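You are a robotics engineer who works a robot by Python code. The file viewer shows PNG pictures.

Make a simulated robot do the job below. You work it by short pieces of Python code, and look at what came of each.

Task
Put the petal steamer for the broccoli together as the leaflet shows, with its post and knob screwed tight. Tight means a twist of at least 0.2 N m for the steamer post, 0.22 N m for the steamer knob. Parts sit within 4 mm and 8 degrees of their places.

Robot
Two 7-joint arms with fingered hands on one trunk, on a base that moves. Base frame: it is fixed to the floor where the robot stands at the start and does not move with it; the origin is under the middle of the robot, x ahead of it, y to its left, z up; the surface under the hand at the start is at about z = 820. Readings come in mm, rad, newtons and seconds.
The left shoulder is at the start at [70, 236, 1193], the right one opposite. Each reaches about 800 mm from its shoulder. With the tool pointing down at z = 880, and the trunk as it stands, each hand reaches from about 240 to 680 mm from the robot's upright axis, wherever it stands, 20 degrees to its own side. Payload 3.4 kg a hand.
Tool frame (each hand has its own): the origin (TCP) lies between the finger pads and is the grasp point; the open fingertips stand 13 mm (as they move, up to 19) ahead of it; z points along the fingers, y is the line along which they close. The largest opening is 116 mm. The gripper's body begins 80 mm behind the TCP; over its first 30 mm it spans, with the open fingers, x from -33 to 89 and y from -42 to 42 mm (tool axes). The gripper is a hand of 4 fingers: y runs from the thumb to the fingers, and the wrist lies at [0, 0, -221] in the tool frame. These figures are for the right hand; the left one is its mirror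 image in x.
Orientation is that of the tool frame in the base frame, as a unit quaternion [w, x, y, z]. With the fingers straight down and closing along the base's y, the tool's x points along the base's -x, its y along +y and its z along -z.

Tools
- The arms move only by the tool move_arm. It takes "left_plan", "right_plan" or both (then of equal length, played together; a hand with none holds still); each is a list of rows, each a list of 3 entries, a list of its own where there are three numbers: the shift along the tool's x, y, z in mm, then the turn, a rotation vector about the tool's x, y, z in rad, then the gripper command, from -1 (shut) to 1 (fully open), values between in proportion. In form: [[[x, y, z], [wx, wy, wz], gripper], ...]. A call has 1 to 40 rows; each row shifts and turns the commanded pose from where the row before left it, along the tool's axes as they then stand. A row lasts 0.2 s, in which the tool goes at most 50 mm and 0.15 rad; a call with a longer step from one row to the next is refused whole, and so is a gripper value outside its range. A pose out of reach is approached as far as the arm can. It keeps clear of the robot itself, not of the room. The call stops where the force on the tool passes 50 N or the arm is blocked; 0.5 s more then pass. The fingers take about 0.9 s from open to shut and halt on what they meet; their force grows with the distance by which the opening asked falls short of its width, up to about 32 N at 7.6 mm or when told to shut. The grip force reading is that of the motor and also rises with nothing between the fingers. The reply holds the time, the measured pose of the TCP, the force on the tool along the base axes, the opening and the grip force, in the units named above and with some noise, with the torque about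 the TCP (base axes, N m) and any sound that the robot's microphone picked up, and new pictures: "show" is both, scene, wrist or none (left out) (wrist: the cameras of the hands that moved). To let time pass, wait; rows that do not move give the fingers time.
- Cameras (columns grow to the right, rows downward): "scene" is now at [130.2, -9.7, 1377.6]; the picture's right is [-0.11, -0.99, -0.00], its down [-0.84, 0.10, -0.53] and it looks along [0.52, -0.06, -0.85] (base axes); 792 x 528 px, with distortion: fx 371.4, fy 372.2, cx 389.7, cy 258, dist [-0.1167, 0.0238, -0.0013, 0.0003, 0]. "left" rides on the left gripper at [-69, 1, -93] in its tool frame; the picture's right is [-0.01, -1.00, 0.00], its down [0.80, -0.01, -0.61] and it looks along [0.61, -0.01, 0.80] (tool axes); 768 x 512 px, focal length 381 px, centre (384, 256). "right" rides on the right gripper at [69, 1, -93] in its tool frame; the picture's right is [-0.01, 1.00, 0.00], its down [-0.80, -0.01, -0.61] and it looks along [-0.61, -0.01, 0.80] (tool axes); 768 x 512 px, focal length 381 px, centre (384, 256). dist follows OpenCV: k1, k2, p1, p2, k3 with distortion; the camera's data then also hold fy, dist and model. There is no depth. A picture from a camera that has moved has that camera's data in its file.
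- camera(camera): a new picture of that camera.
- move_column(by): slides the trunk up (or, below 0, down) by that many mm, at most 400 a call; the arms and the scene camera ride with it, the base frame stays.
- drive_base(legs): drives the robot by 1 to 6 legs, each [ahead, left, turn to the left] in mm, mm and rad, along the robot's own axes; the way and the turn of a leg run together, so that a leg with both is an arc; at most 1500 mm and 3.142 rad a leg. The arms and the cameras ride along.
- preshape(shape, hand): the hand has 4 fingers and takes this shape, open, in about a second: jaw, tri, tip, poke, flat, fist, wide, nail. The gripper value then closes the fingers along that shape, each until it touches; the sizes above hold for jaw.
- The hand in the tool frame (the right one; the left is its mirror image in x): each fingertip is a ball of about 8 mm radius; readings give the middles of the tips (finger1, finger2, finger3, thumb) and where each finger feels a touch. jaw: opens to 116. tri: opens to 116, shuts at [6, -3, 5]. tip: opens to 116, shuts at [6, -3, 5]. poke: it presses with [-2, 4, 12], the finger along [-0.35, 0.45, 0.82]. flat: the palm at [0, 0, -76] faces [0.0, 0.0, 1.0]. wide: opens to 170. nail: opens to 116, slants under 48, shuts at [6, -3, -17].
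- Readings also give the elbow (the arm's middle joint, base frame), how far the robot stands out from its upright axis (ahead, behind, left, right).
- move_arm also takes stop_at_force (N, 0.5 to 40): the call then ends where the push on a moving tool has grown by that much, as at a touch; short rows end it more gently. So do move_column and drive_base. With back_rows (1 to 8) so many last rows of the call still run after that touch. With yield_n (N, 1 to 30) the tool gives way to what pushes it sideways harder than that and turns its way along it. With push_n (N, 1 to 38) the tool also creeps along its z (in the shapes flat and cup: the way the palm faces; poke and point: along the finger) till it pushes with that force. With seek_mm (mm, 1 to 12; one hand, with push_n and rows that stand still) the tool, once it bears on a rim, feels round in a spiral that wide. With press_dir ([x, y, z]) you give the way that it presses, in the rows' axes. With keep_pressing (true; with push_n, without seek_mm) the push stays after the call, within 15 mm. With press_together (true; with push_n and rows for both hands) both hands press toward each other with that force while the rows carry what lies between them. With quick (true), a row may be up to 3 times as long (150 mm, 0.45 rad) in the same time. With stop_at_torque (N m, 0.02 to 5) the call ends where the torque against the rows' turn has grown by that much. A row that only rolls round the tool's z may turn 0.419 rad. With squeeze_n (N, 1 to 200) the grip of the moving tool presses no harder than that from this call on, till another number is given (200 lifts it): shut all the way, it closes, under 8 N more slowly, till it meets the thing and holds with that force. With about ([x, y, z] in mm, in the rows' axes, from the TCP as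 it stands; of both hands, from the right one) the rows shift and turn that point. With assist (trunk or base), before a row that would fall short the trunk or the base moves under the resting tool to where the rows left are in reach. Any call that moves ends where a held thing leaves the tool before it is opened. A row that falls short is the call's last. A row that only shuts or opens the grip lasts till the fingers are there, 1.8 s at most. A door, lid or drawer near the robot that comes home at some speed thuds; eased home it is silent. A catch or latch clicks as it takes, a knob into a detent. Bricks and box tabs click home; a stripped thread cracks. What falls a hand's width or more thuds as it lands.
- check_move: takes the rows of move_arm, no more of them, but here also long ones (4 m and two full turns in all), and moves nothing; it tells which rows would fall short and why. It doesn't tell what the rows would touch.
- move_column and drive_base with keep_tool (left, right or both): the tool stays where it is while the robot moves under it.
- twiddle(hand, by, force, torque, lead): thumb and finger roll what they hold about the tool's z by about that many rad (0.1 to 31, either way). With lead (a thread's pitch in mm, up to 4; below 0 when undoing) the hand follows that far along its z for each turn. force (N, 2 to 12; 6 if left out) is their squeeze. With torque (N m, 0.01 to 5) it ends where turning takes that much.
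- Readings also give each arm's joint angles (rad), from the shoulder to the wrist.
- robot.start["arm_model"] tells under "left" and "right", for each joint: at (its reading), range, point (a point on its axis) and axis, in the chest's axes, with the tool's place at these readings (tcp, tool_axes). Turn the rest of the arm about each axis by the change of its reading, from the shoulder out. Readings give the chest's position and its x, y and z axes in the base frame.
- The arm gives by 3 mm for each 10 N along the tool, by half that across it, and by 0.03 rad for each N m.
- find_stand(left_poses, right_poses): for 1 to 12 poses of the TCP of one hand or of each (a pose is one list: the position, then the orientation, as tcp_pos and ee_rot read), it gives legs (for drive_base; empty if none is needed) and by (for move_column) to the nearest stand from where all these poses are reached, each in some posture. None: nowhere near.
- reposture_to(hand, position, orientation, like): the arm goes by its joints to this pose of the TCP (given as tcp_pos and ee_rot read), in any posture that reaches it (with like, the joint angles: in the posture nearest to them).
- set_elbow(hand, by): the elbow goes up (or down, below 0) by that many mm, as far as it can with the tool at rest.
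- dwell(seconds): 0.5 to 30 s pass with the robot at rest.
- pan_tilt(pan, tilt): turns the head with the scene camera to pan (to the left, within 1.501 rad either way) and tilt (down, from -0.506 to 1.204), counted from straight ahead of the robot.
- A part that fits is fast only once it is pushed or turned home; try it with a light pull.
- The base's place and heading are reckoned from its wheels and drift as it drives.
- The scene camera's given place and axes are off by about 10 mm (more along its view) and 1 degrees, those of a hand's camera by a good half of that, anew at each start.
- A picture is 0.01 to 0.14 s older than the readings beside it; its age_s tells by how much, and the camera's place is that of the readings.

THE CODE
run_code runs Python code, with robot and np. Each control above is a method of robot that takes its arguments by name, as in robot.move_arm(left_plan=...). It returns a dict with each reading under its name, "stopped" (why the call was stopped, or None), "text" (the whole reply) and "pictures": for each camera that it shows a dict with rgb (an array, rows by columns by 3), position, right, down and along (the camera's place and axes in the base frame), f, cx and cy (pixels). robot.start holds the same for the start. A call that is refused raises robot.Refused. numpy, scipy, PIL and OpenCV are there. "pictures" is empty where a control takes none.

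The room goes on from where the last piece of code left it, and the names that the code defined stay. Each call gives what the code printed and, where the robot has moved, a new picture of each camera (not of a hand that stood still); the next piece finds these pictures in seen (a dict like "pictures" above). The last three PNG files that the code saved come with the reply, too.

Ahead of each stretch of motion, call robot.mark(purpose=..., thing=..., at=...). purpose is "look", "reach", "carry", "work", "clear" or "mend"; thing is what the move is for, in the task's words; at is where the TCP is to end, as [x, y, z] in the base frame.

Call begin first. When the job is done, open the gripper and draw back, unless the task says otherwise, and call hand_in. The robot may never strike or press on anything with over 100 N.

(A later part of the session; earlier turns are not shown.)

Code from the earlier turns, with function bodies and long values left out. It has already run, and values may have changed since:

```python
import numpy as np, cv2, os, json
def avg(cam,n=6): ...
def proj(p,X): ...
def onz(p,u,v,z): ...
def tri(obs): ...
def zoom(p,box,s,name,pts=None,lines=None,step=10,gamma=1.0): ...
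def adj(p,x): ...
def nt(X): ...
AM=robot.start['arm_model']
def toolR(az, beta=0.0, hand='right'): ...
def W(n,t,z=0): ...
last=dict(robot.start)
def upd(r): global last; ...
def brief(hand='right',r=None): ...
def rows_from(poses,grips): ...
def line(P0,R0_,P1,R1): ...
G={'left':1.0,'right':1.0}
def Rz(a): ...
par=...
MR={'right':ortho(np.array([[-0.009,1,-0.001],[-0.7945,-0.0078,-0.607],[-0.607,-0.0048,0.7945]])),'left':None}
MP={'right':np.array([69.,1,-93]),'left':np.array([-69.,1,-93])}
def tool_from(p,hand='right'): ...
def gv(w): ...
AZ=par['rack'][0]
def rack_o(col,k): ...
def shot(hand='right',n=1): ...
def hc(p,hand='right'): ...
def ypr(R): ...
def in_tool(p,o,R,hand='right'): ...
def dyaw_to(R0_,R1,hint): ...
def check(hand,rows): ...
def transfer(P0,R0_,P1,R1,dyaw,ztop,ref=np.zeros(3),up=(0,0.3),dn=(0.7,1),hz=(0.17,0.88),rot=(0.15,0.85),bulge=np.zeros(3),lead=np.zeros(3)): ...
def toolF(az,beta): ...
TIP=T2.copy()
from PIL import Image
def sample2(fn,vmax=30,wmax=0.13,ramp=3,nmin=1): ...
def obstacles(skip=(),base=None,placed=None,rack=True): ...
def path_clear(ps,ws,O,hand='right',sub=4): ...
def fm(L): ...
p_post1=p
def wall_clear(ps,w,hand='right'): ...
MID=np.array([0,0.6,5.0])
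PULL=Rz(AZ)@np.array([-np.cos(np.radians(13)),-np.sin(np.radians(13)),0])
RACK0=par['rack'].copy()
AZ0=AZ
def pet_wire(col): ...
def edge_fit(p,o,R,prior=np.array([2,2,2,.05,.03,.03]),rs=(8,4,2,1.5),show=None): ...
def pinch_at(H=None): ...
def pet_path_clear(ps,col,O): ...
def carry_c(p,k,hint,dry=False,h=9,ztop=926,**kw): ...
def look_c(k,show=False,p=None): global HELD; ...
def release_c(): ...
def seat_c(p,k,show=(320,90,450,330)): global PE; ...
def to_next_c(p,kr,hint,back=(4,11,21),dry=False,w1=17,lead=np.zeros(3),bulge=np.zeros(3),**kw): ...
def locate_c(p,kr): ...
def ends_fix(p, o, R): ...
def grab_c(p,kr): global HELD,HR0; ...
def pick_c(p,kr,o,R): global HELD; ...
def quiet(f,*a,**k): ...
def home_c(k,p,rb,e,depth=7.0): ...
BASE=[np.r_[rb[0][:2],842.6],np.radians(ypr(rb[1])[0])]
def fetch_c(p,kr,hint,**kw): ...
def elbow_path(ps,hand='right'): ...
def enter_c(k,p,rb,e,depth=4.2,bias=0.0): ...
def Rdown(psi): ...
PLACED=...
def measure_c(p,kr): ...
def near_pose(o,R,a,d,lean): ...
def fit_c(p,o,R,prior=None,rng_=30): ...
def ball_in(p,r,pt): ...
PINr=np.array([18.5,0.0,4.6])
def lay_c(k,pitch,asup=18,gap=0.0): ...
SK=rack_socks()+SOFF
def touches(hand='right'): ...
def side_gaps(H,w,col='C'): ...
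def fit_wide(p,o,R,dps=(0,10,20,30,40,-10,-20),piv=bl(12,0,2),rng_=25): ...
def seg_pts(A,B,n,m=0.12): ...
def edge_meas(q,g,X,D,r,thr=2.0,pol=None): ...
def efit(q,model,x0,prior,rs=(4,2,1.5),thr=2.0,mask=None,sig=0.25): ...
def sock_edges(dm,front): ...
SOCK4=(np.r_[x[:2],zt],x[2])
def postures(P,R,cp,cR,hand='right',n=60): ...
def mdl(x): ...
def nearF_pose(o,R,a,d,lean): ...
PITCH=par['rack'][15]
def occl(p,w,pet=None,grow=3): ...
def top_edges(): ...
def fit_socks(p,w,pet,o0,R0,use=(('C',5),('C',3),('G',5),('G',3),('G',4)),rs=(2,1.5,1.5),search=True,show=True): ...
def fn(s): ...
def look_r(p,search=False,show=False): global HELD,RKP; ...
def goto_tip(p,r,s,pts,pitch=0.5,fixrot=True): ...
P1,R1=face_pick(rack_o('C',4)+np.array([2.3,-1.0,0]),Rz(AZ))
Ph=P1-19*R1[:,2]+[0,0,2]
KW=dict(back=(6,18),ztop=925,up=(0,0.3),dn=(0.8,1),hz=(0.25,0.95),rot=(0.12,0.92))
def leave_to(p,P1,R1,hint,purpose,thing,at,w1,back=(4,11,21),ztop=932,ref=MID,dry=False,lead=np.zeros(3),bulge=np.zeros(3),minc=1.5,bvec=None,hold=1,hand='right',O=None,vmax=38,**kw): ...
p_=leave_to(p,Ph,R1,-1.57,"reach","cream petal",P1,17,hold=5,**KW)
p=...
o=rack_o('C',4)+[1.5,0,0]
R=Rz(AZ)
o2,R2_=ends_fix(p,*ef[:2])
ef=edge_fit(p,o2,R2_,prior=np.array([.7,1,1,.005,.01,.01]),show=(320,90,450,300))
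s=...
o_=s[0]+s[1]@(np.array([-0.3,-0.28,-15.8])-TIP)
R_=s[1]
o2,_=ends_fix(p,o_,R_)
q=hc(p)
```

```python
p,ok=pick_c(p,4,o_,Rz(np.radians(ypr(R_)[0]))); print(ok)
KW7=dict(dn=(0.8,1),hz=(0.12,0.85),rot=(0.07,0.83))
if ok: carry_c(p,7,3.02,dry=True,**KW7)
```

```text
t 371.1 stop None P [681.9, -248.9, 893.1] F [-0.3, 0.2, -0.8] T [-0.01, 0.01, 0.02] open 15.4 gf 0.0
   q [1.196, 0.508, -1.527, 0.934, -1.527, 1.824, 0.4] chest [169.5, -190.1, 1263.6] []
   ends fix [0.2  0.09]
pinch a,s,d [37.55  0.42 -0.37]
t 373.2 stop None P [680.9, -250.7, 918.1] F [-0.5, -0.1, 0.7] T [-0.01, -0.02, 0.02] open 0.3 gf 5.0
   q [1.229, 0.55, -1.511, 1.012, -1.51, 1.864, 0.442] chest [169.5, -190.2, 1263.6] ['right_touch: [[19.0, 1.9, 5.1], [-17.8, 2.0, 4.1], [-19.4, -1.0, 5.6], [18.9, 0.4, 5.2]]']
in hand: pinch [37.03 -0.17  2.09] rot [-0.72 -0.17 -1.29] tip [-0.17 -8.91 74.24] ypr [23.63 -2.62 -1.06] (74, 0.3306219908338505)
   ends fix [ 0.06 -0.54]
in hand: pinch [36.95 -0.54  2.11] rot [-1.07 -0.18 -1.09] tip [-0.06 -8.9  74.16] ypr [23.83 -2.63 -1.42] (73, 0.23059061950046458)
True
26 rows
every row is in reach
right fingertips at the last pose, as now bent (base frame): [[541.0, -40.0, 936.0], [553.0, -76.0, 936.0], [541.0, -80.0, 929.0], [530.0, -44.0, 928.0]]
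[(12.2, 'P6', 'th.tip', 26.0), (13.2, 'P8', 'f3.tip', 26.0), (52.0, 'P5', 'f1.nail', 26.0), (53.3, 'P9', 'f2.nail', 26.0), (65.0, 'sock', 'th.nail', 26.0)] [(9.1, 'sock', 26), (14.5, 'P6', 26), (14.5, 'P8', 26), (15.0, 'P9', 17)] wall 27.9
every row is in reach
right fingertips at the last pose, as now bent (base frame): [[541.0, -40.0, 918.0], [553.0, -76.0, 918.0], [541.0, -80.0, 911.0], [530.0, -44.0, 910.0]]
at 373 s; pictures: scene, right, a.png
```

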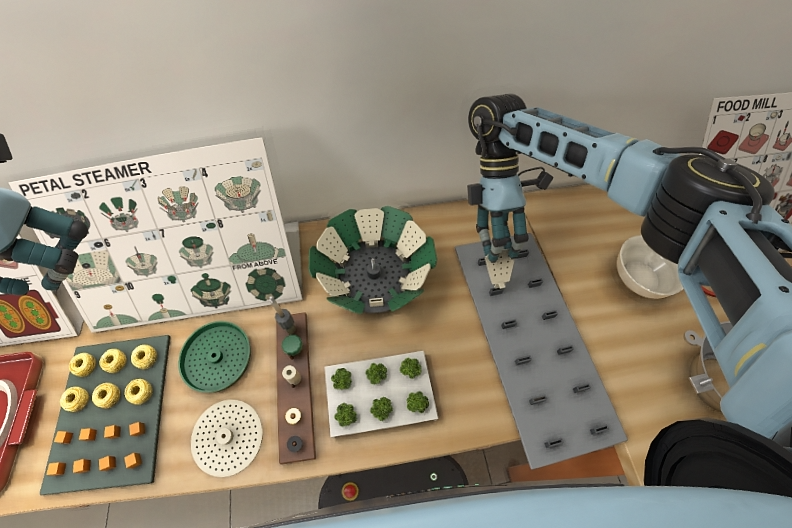

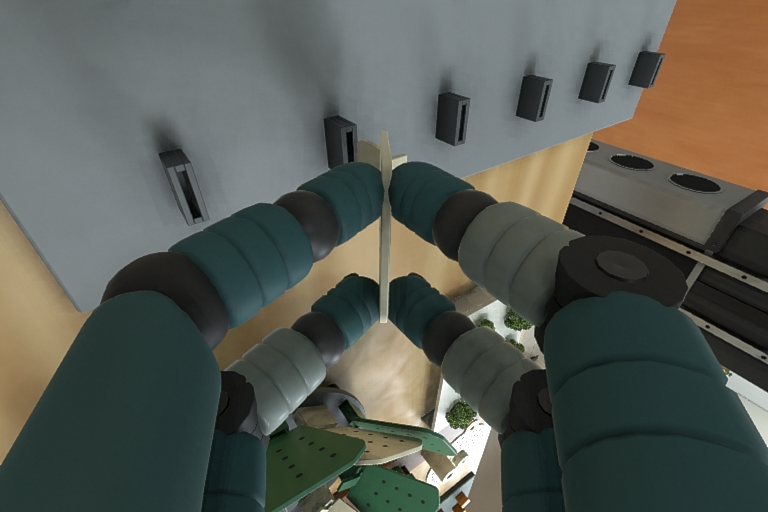

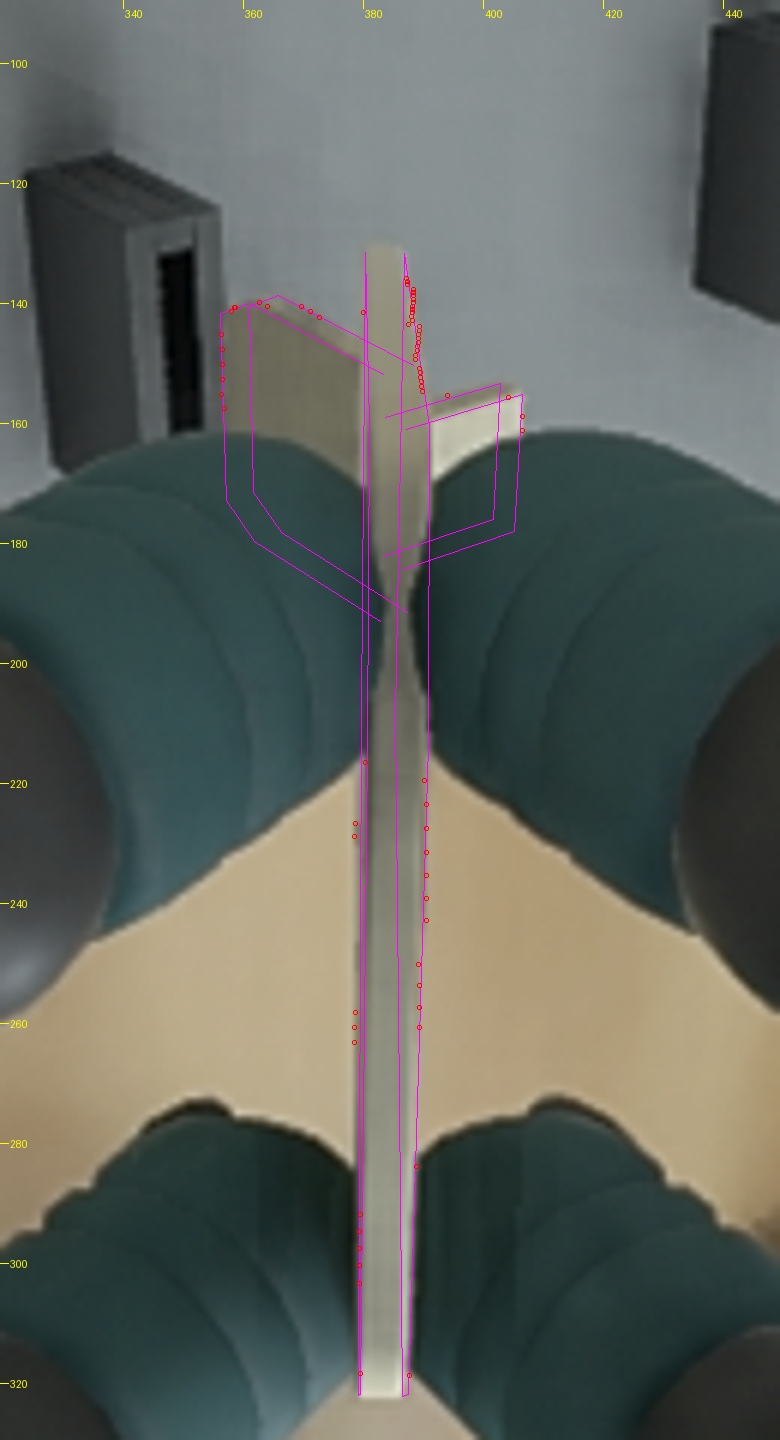

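```python
p_=carry_c(p,7,3.02,**KW7)
if p_ is not None:
    p=p_; p,ef,rb,e,a=look_c(7,p=p,show=True)
```

```text
26 rows
every row is in reach
right fingertips at the last pose, as now bent (base frame): [[541.0, -40.0, 936.0], [553.0, -76.0, 936.0], [541.0, -80.0, 929.0], [530.0, -44.0, 928.0]]
[(12.2, 'P6', 'th.tip', 26.0), (13.2, 'P8', 'f3.tip', 26.0), (52.0, 'P5', 'f1.nail', 26.0), (53.3, 'P9', 'f2.nail', 26.0), (65.0, 'sock', 'th.nail', 26.0)] [(9.1, 'sock', 26), (14.5, 'P6', 26), (14.5, 'P8', 26), (15.0, 'P9', 17)] wall 27.9
t 378.8 stop None P [540.5, -62.2, 935.7] F [1.5, 0.3, 0.2] T [-0.04, 0.0, -0.01] open 0.3 gf 4.8
   q [1.763, 0.126, -2.217, 2.126, -2.279, 1.299, -0.85] chest [168.1, -189.5, 1266.1] ['right_touch: [[18.8, 2.1, 4.9], [-17.9, 0.9, 4.1], [-18.9, -1.1, 4.8], [18.3, -0.3, 5.5]]']
in hand: pinch [36.84 -0.57  1.89] rot [-1.18 -0.73 -2.26] tip [-0.64 -9.8  73.94] ypr [-163.47   -3.8    -0.39] (51, 0.1734358872157023)
   tip-slot [-0.13  2.48 10.17] ypr [-1.61 -3.9  -0.03] 29
at 379 s; pictures: scene, right, a.png
```

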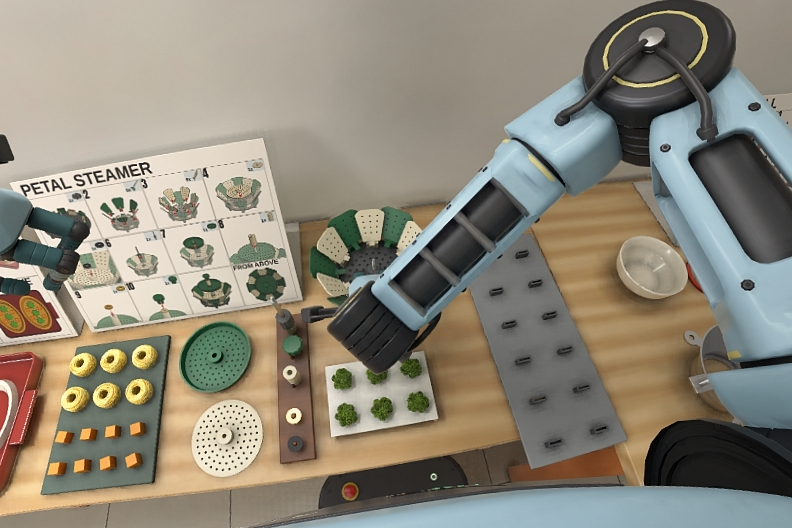

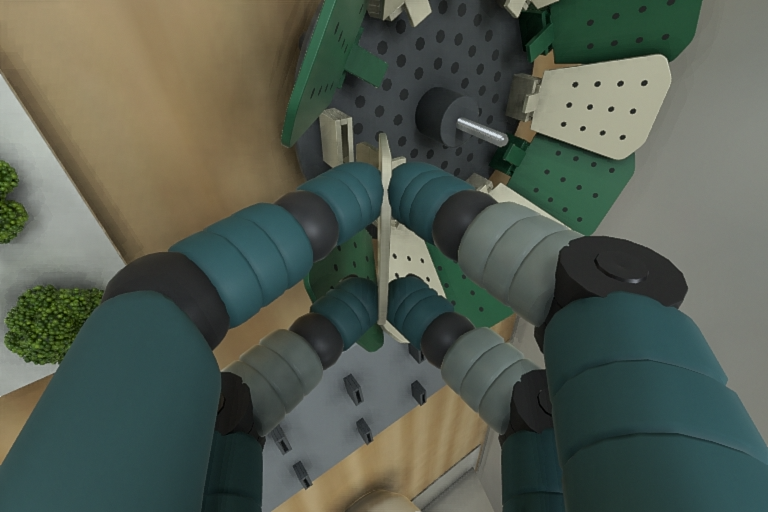

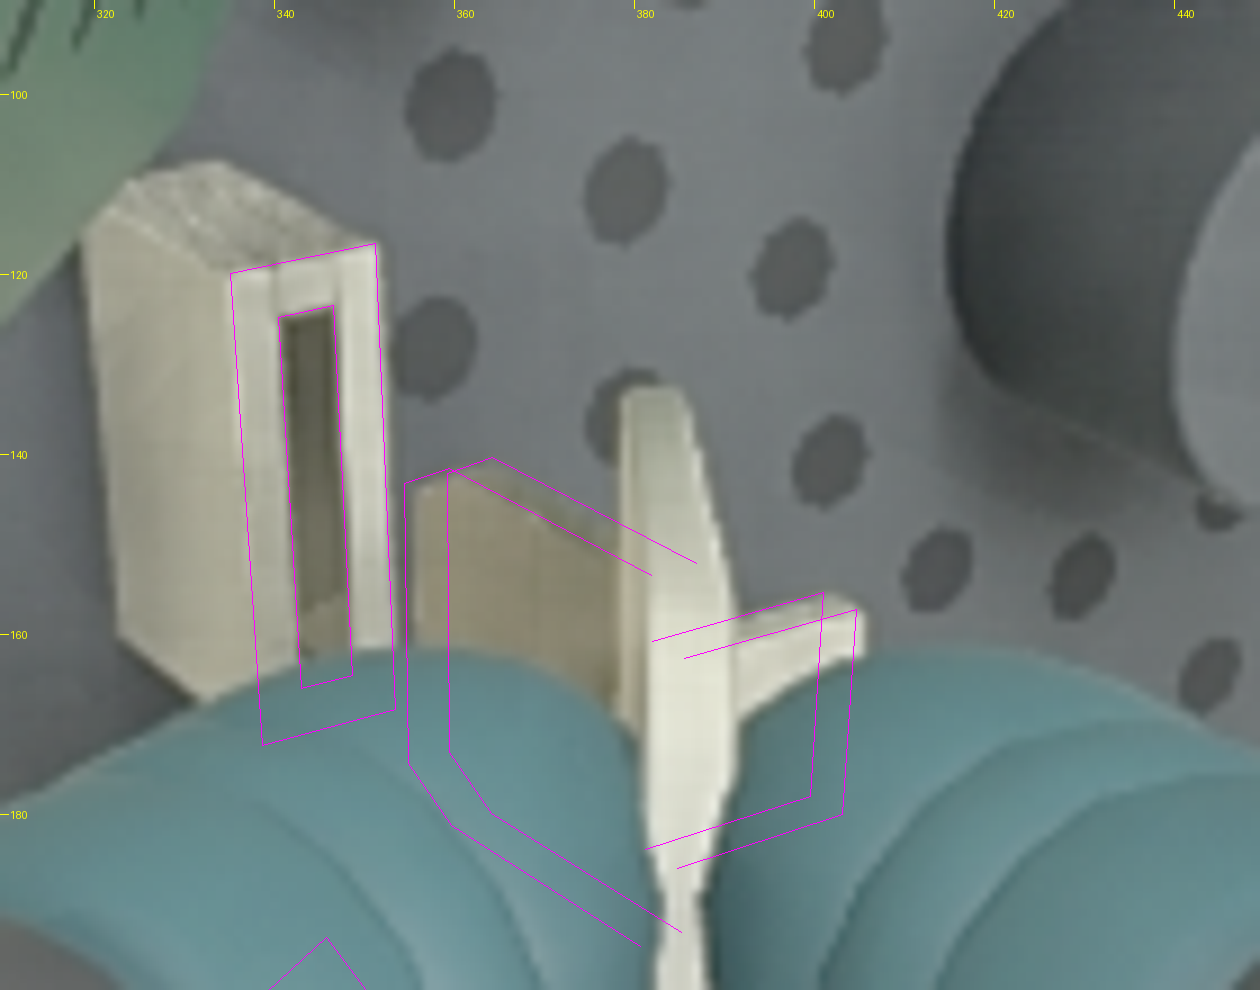

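```python
p,ef,rb,e,a=enter_c(7,p,rb,e,bias=0.4)
```

```text
in hand: pinch [36.96 -0.48  1.8 ] rot [-0.98 -0.52 -2.42] tip [-0.86 -9.65 74.1 ] ypr [-163.61   -3.24   -0.04] (49, 0.10425033843215885)
   tip-slot [ 2.15 -0.33  2.25] ypr [-1.73 -3.36  0.13] 28
t 380.7 stop None P [537.8, -58.9, 922.5] F [-0.6, -1.4, 1.1] T [-0.02, -0.01, 0.0] open 0.3 gf 5.5
   q [1.728, 0.098, -2.238, 2.091, -2.309, 1.3, -0.831] chest [168.1, -189.5, 1266.1] ['right_touch: [[19.4, 2.3, 4.8], [-18.0, 1.1, 4.2], [-19.6, -0.5, 3.3], [18.2, 0.6, 4.9]]']
in hand: pinch [36.85 -0.64  1.79] rot [-1.08 -0.97 -2.42] tip [ -0.9  -10.2   73.91] ypr [-163.62   -3.66   -0.11] (58, 0.07850156277893103)
   tip-slot [ 0.28 -0.83 -2.47] ypr [-1.79 -3.71  0.1 ] 27
at 381 s; pictures: scene, right, a.png
```

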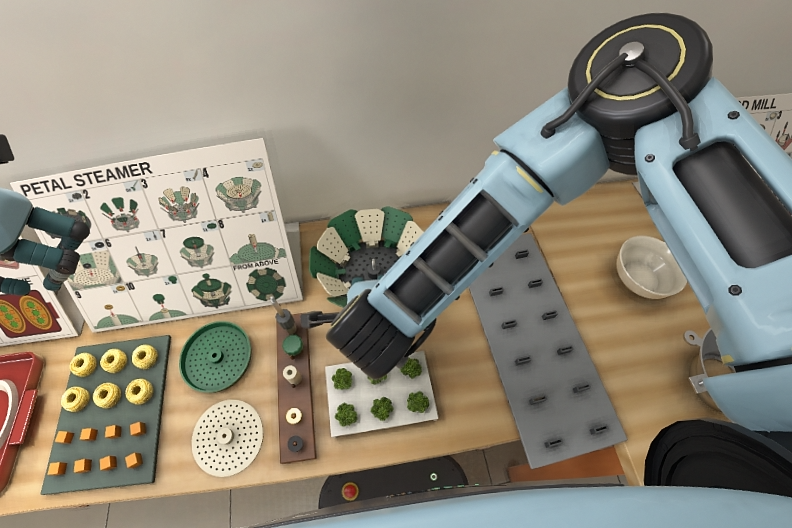

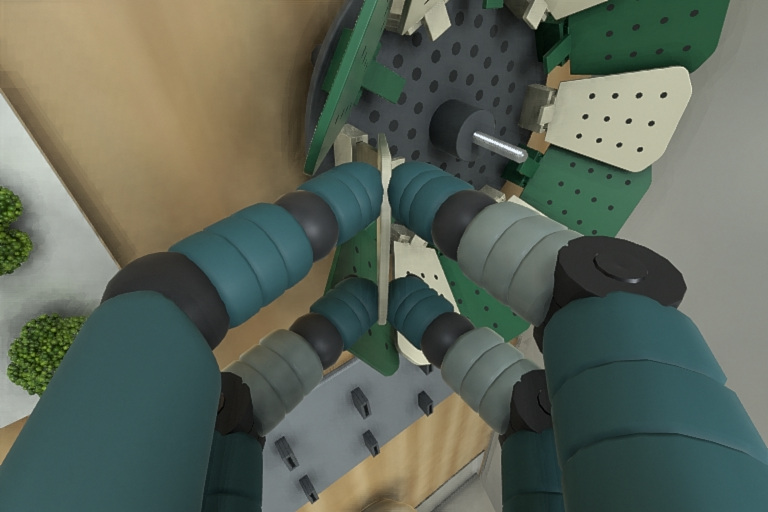

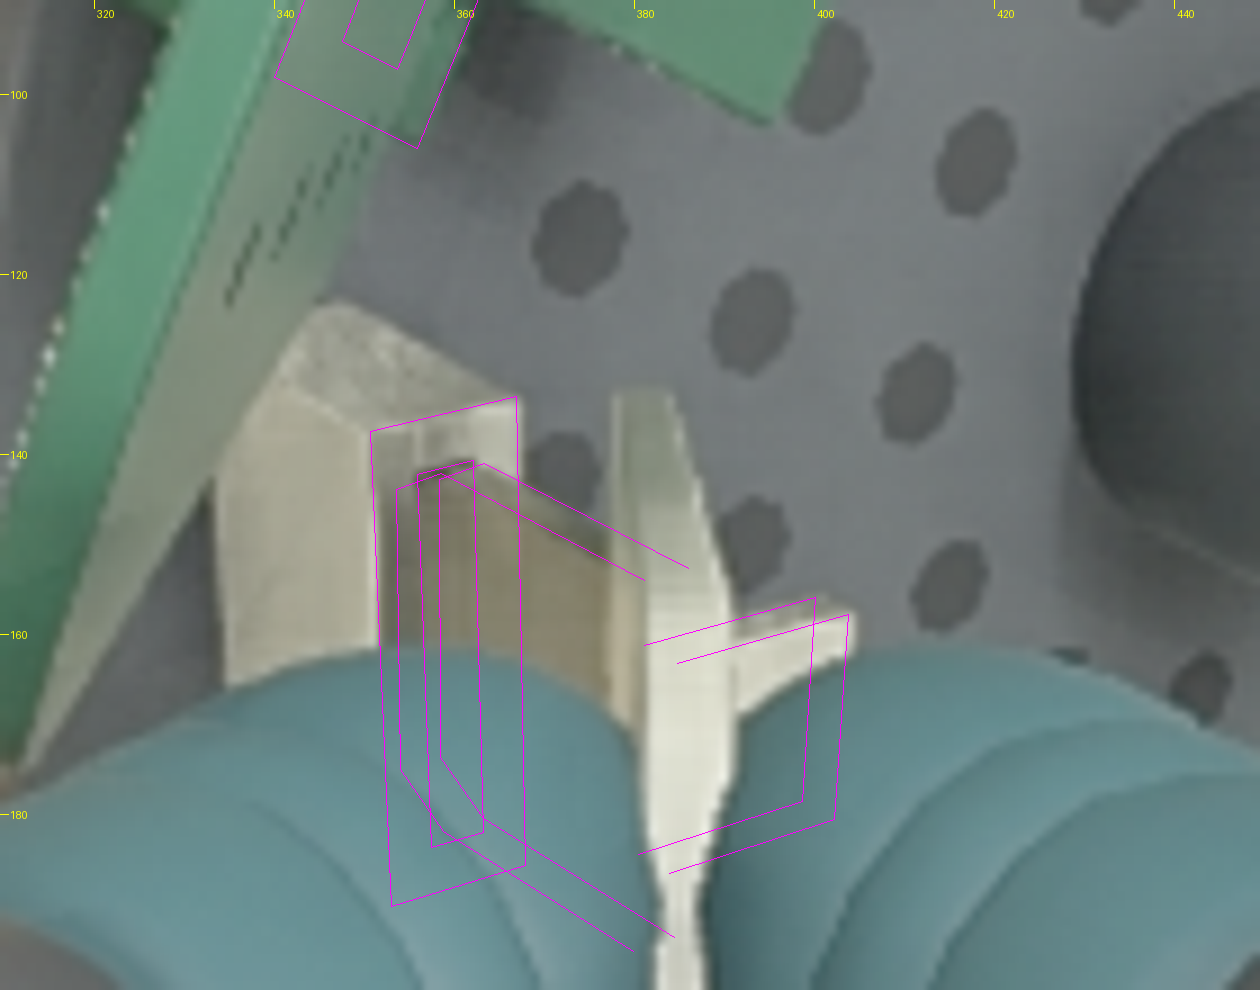

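```python
p,ef,rb,e=home_c(7,p,rb,e)
```

```text
t 382.2 stop None P [535.7, -58.9, 924.6] F [0.6, -0.6, 0.8] T [0.0, 0.01, -0.03] open 13.1 gf 0.0
   q [1.731, 0.096, -2.231, 2.101, -2.306, 1.307, -0.826] chest [168.2, -189.7, 1266.1] ['right_touch: [-, -, -, [23.2, -17.1, 11.0]]']
seat [  1.93   1.97 -12.46] [-0.31 -1.91 -0.21] (59, 0.12042221332744042) [630.33 -30.49 842.34] [-11.95   0.1    0.15]
at 382 s; pictures: scene, right, a.png
```

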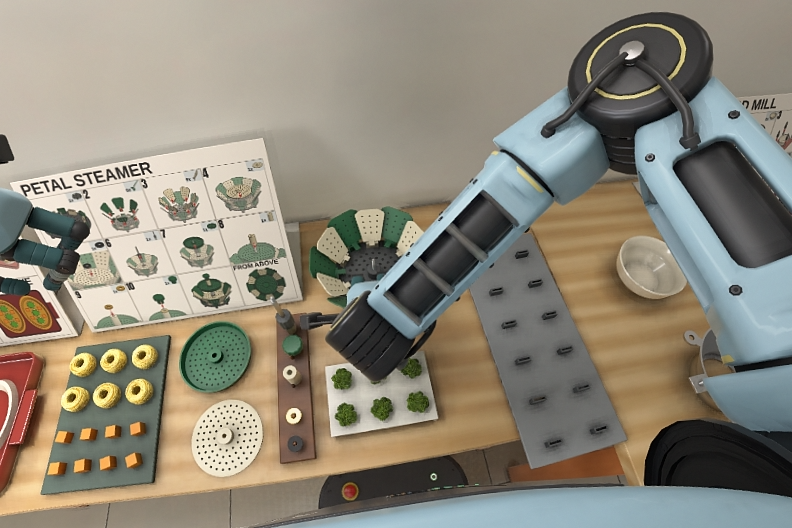

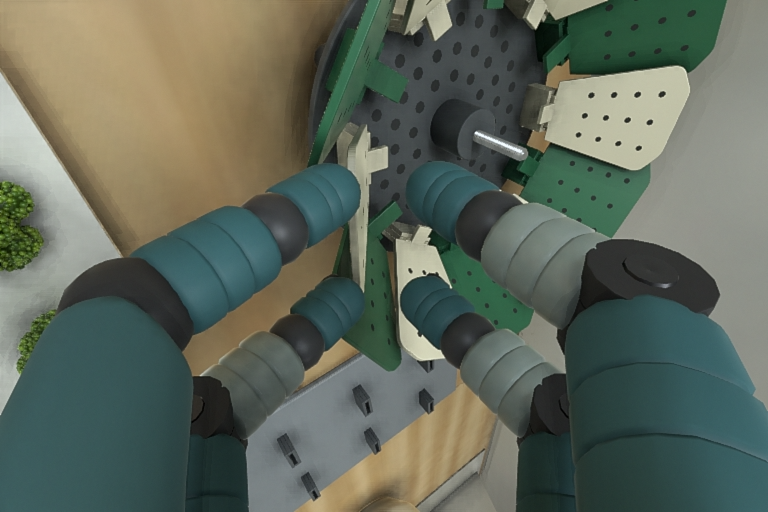

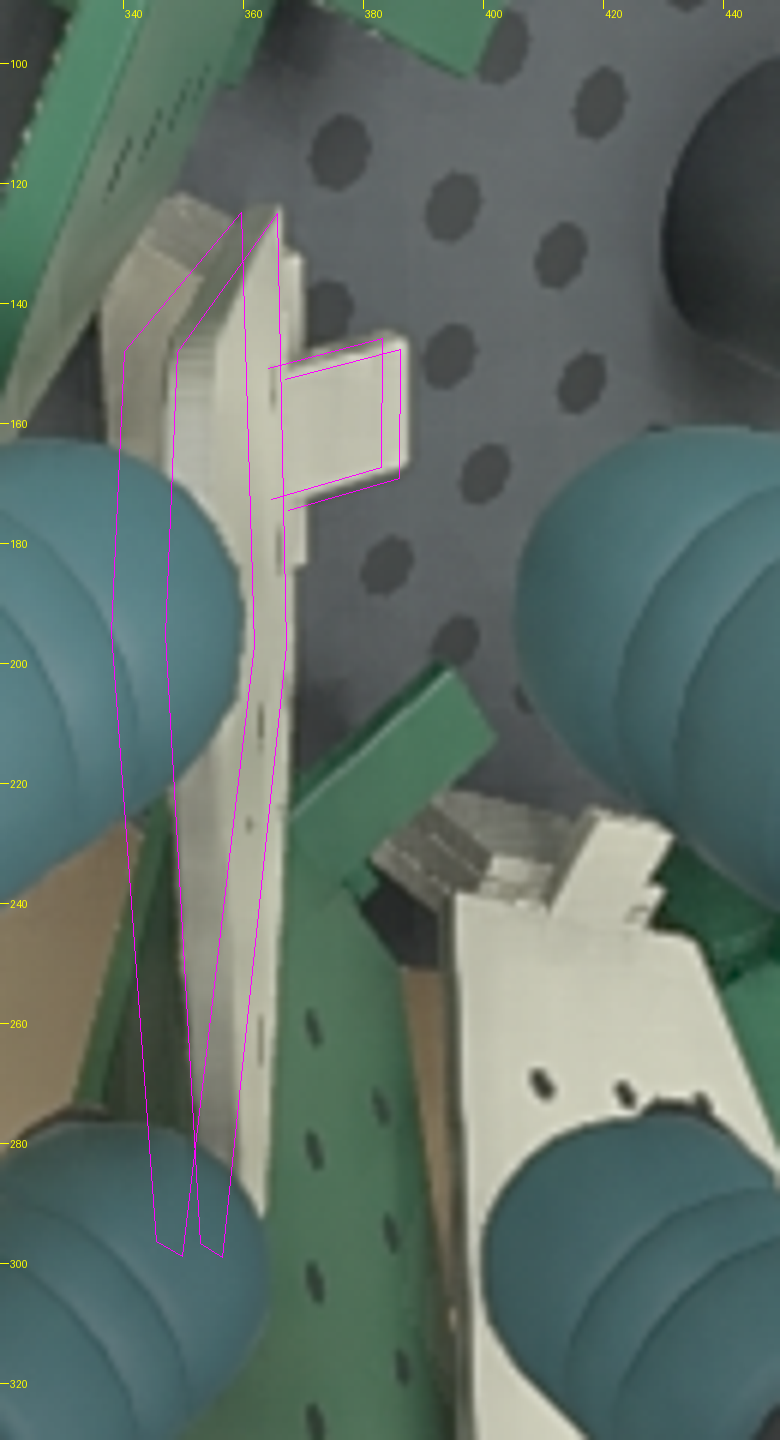

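```python
PLACED[7]='C'; BASE[0]=np.array([rb[0][0],rb[0][1],842.6]); BASE[1]=np.radians(ypr(rb[1])[0]); pR=p
pl=avg('left',4); Image.fromarray(pl['rgb']).resize((1536,1024),Image.BICUBIC).save('a.png')
print(par['L'],par['R']); print(MR,MP)
print(RACK0,AZ0,PULL,par['rack'])
print({k:pl[k] for k in pl if k!='rgb'})
```

```text
[-0.18  1.76 -2.86  0.   -0.01  0.01] [ 0.71 -4.19 11.18 -0.    0.    0.  ]
{'right': array([[-0.01,  1.  , -0.  ],
       [-0.79, -0.01, -0.61],
       [-0.61, -0.  ,  0.79]]), 'left': array([[-0.01, -1.  ,  0.  ],
       [ 0.79, -0.01, -0.61],
       [ 0.61, -0.01,  0.79]])} {'right': array([ 69.,   1., -93.]), 'left': array([-69.,   1., -93.])}
[   0.44  478.88 -323.94  859.34    0.65   10.98   11.03    1.19  513.05 -396.2   859.07    0.64   11.     12.78    1.44   67.89] 0.440733160487741 [-0.79 -0.62  0.  ] [   0.43  410.2  -372.87  859.34    0.65   10.98   11.03    1.19  443.5  -445.54  859.07    0.64   11.     12.78    1.44   67.89]
{'position': array([ 447.2,  274. , 1232.8]), 'right': array([ 0.39, -0.92, -0.  ]), 'down': array([-0.73, -0.31,  0.61]), 'along': array([-0.56, -0.24, -0.79]), 'f': 381.4, 'cx': 384.0, 'cy': 256.0, 'age_s': 0.115}
at 382 s; pictures: a.png
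```

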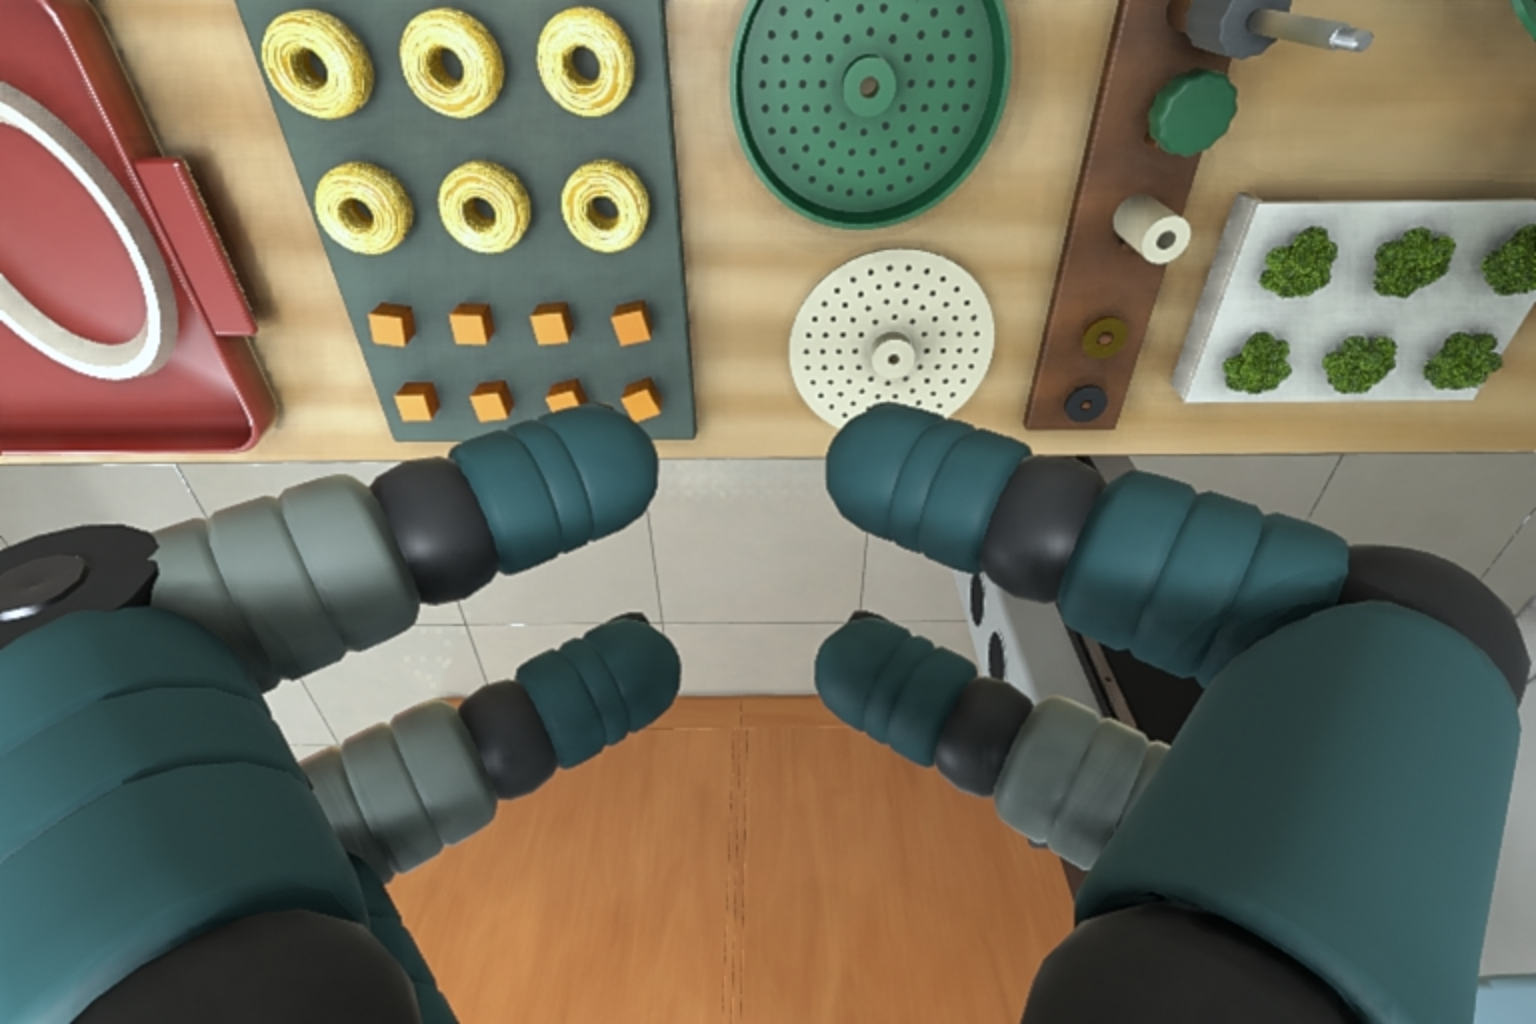

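```python
ql=hc(pl,'left'); ps_=avg('scene',4); qs=adj(ps_,par['S'])
zoom(ps_,(160,280,350,490),6,'a.png'); zoom(pl,(350,0,700,230),4,'b.png')
for nm in ('p_post1','p_post2'): 
    im=globals()[nm]; print(nm,np.round(im['position']))
zoom(p_post1,(0,0,768,512),1.5,'c.png',step=50)
```

```text
p_post1 [ 502.   -7. 1017.]
p_post2 [594.  81. 987.]
at 382 s; pictures: a.png, b.png, c.png
```

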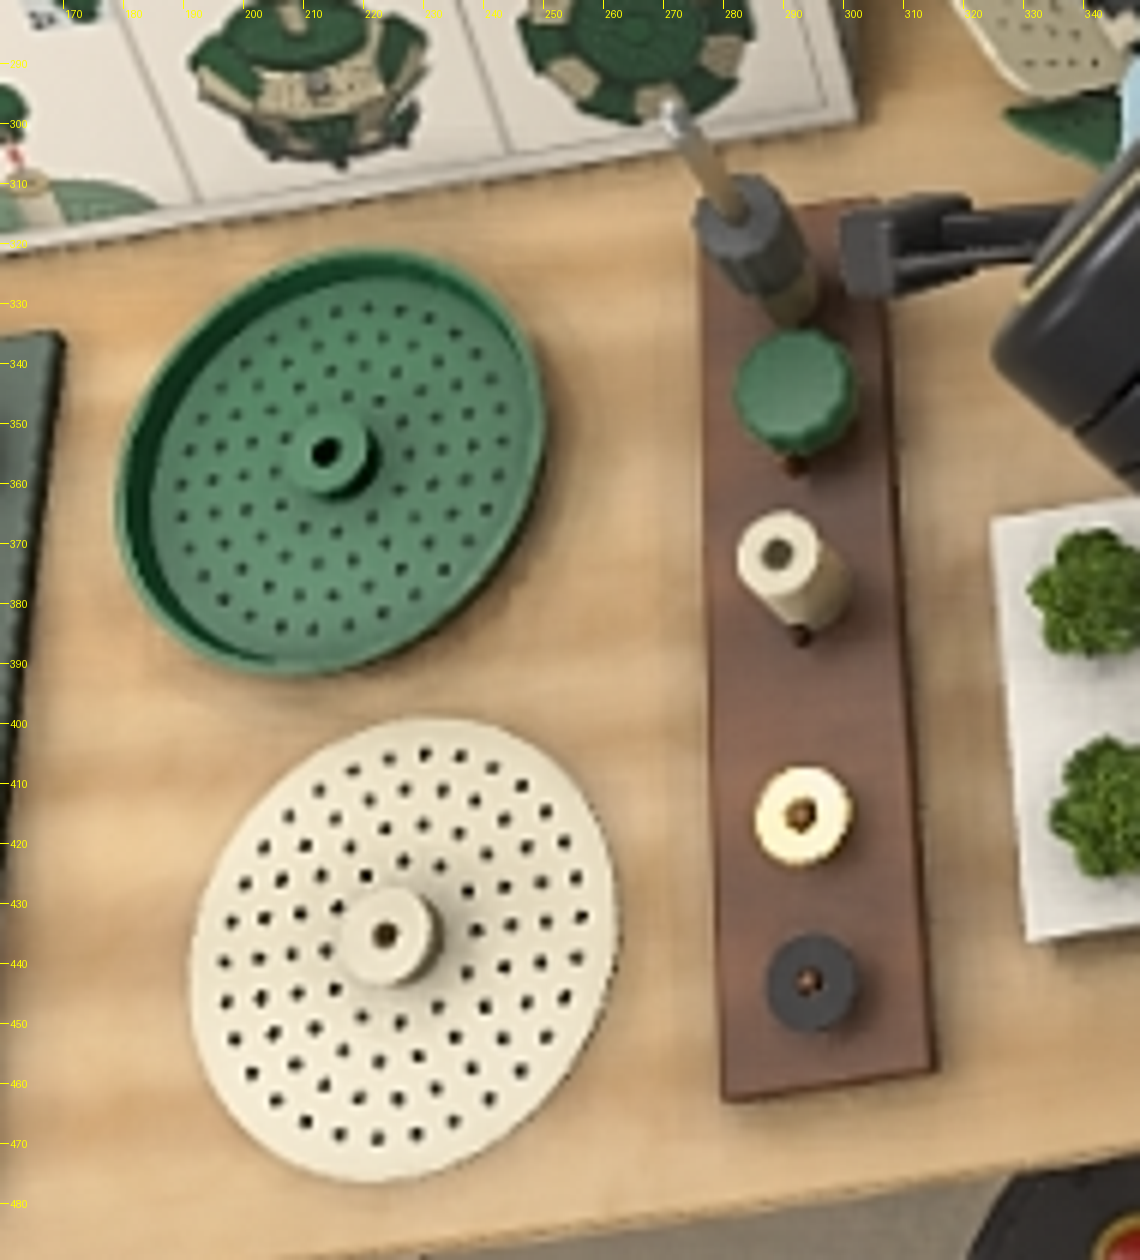

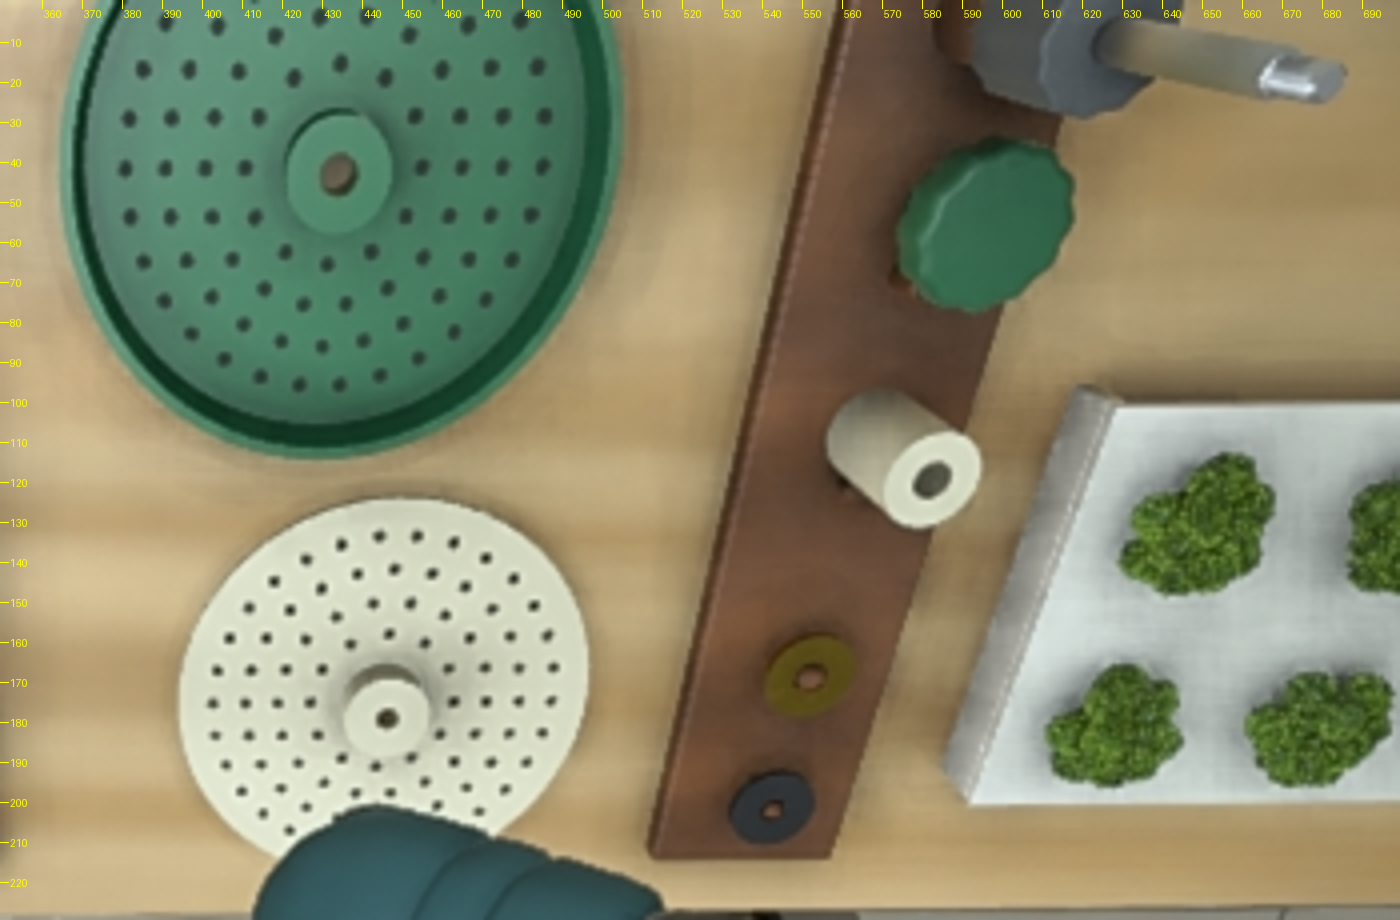

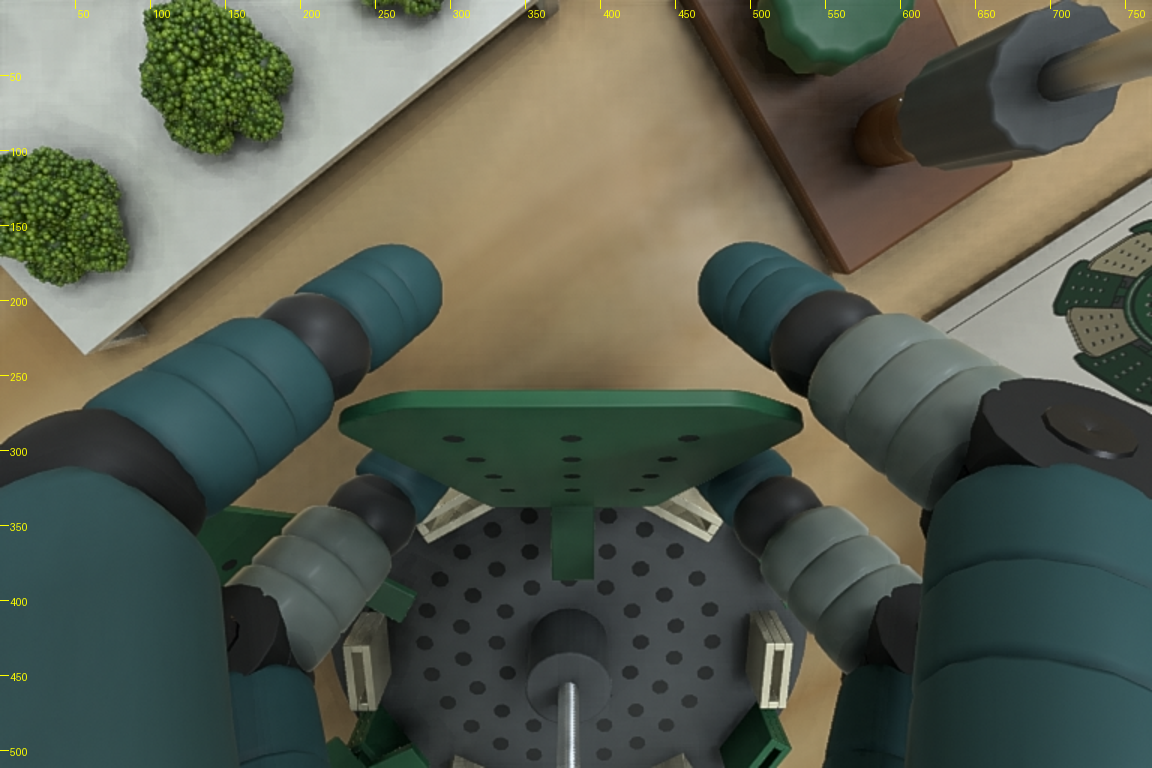

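```python
OBS=dict(disc=((223.8,435.3),(446.3,179)),tray=((213.5,354.8),(434,43)),spacer=((289,371.7),(582.5,119.3)),yellow=((292.8,415.2),(552,169)),dark=((294.3,443),(542.5,202)),knob=((292,344.3),(597,56)),post=((271.5,298.5),(681,19.5)))
POS={}
for k,(a_,b_) in OBS.items():
    X,rs=tri([(qs,*a_),(ql,*b_)]); POS[k]=X; print(k,X,nt(X),rs)
def diam(q,uv1,uv2,z): return np.linalg.norm(onz(q,*uv1,z)-onz(q,*uv2,z))
print('disc',diam(ql,(394,176),(496.5,168),826),'hub',diam(ql,(435.3,179),(457,179),POS['disc'][2]),'tray',diam(ql,(364.5,40),(505,33),POS['tray'][2]),'trayhub',diam(ql,(420.8,43),(447.5,43),POS['tray'][2]))
print('washers',diam(ql,(531.7,203),(553,200),POS['dark'][2]),diam(ql,(540.5,170),(564,167),POS['yellow'][2]),'spacer',diam(ql,(570.5,121),(595,117),POS['spacer'][2]),'knob',diam(ql,(575,60),(618,52),POS['knob'][2]))
print(last['left_tcp_pos'],last['left_joint angles'],tool_from(pl,'left'),AM['left']['range'])
print(rack_o('C',5)-(RACK0[1:4]+5*RACK0[15]*np.array([np.cos(AZ0),np.sin(AZ0),0])),nt(rack_o('C',5)),nt(RACK0[1:4]+5*RACK0[15]*np.array([np.cos(AZ0),np.sin(AZ0),0])),np.degrees([AZ0,AZ,RACK0[0]]))
```

```text
disc [294.18 131.84 829.03] [322.3    6.87 829.03] [1.8, 1.8]
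tray [413.26 208.18 827.2 ] [461.71  30.81 827.2 ] [1.89, 1.89]
spacer [412.23  51.89 862.55] [ 399.9  -112.74  862.55] [1.05, 1.05]
yellow [352.36  30.75 836.13] [ 336.52 -108.9   836.13] [1.1, 1.1]
dark [313.39  14.63 835.85] [ 294.35 -108.57  835.85] [1.09, 1.09]
knob [461.63  68.76 846.57] [ 451.96 -116.43  846.57] [0.82, 0.82]
post [494.85  88.11 949.67] [ 490.1  -111.55  949.67] [0.32, 0.32]
disc 118.05456013722853 hub 25.222674248436206 tray 131.28185626517217 trayhub 25.23914237110933
washers 24.631619571929594 25.635263121882076 spacer 22.77571281544645 knob 37.763305956884864
[382.1, 247.2, 1140.9] [1.808, 1.433, -1.487, 2.166, -1.361, 1.817, -0.81] (array([ 383.85,  246.87, 1139.73]), array([[-0.92, -0.38,  0.  ],
       [-0.38,  0.92,  0.  ],
       [-0.  ,  0.  , -1.  ]])) [[-1.15192, 2.96706], [-0.40143, 2.56563], [-2.56563, 2.56563], [0.03491, 2.51327], [-2.86234, 2.86234], [-2.00713, 2.00713], [-3.00197, 3.00197]]
[-66.97 -52.62   0.  ] [ 571.93 -493.42  859.34] [ 654.11 -471.03  859.34] [25.25 24.57 25.25]
at 382 s; pictures: none, as the robot has not moved
```

```python
robot.mark(purpose="reach",thing="perforated disc",at=[294.0,132.0,840.0])
upd(robot.preshape(shape='tip',hand='left')); G['left']=1.0; print(last['left_fingertips'],last['left_opening'],last['left_tcp_pos'])
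pl=shot('left',n=3); CAL=[(pl,np.array(last['left_fingertips']))]
PINL=np.array([-18.5,0,4.6])
def RL(psi,tilt=0.0): return toolR(psi+np.pi,tilt,'left')
def pad(a,b,ga,gb):
    z=lambda g:[[0,0,0],[0,0,0],g]
    return a+[z(ga)]*(len(b)-len(a)), b+[z(gb)]*(len(a)-len(b))
# right
p=shot(n=1); P0,R0_=tool_from(p); bvec=-R0_[:,2]+[0,0,0.25]+0.1*R0_[:,1]
Rr=toolF(AZ,np.radians(25)); C5=W(496.2,-495.8,842.5)+PITCH*Rz(AZ)[:,0]; Xr=C5+Rz(AZ)@np.array([-3.9-8-9,0,-3.0]); Pr=Xr-Rr@PINr
pre=[(P0,R0_)]+[(P0+d*bvec,R0_) for d in (4,11,21)]
fn=transfer(pre[-1][0],R0_,Pr+[0,0,10],Rr,dyaw_to(R0_,Rr,-1.5),948,PINr,up=(0,0.2),dn=(0.55,1),hz=(0.02,0.8),rot=(0.05,0.85))
psR=pre+sample2(fn,vmax=38,wmax=0.145,ramp=1)[1:]; wsR=[12.5]*6+[1.0]*(len(psR)-7); O=obstacles(); O['rs']=SK
print(len(psR),fm(path_clear(psR[3:],wsR[3:],O,sub=2)),wall_clear(psR,12),elbow_path(psR)[0])
# left
PL0,RL0=tool_from(pl,'left'); Rl=RL(np.radians(15)); Xl=np.r_[POS['disc'][:2],890.0]; Pl=Xl-Rl@PINL
psL=sample2(line(PL0,RL0,Pl,Rl),vmax=32,wmax=0.1,ramp=2); print(len(psL),elbow_path(psL,'left')[0])
rR,rL=pad(rows_from(psR,[gv(w) for w in wsR]),rows_from(psL,[gv(38)]*len(psL)),gv(1),gv(38))
print(robot.check_move(left_plan=rL,right_plan=rR)['text'])
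```

```text
[[-19.1, 62.7, 5.0], [18.8, 63.5, 5.2], [18.7, -62.5, 5.3], [-18.4, -65.1, 4.4]] 112.3 [381.9, 247.3, 1140.8]
18 [(-1.1, 'rs', 'f2.tip', 14.0), (20.2, 'P8', 'f3.nail', 1.5), (20.8, 'P7', 'th.nail', 1.5), (21.3, 'P6', 'th.nail', 0.0), (24.7, 'P9', 'th.nail', 4.5)] 162.5 [ 1.52  1.01 -2.28  2.   -2.53  0.79 -0.1 ]
13 [ 1.26  1.49 -2.03  2.51 -2.27  1.22 -0.47]
left hand would fall short: row 6, 7, 8, 9, 10, 11 (row 6: joint 4 at its end (1 is at the shoulder); short by 5.0 mm and 0.0 rad; the last pose is in reach with the trunk moved by 50.0 mm; with assist the robot looks for a place from which the rows are in reach)
left fingertips at the last pose, as now bent (base frame): [[277.0, 192.0, 891.0], [241.0, 182.0, 891.0], [273.0, 61.0, 891.0], [311.0, 69.0, 891.0]]
right fingertips at the last pose, as now bent (base frame): [[702.0, -256.0, 849.0], [670.0, -271.0, 834.0], [659.0, -245.0, 833.0], [689.0, -231.0, 850.0]]
at 383 s; pictures: scene, left
```

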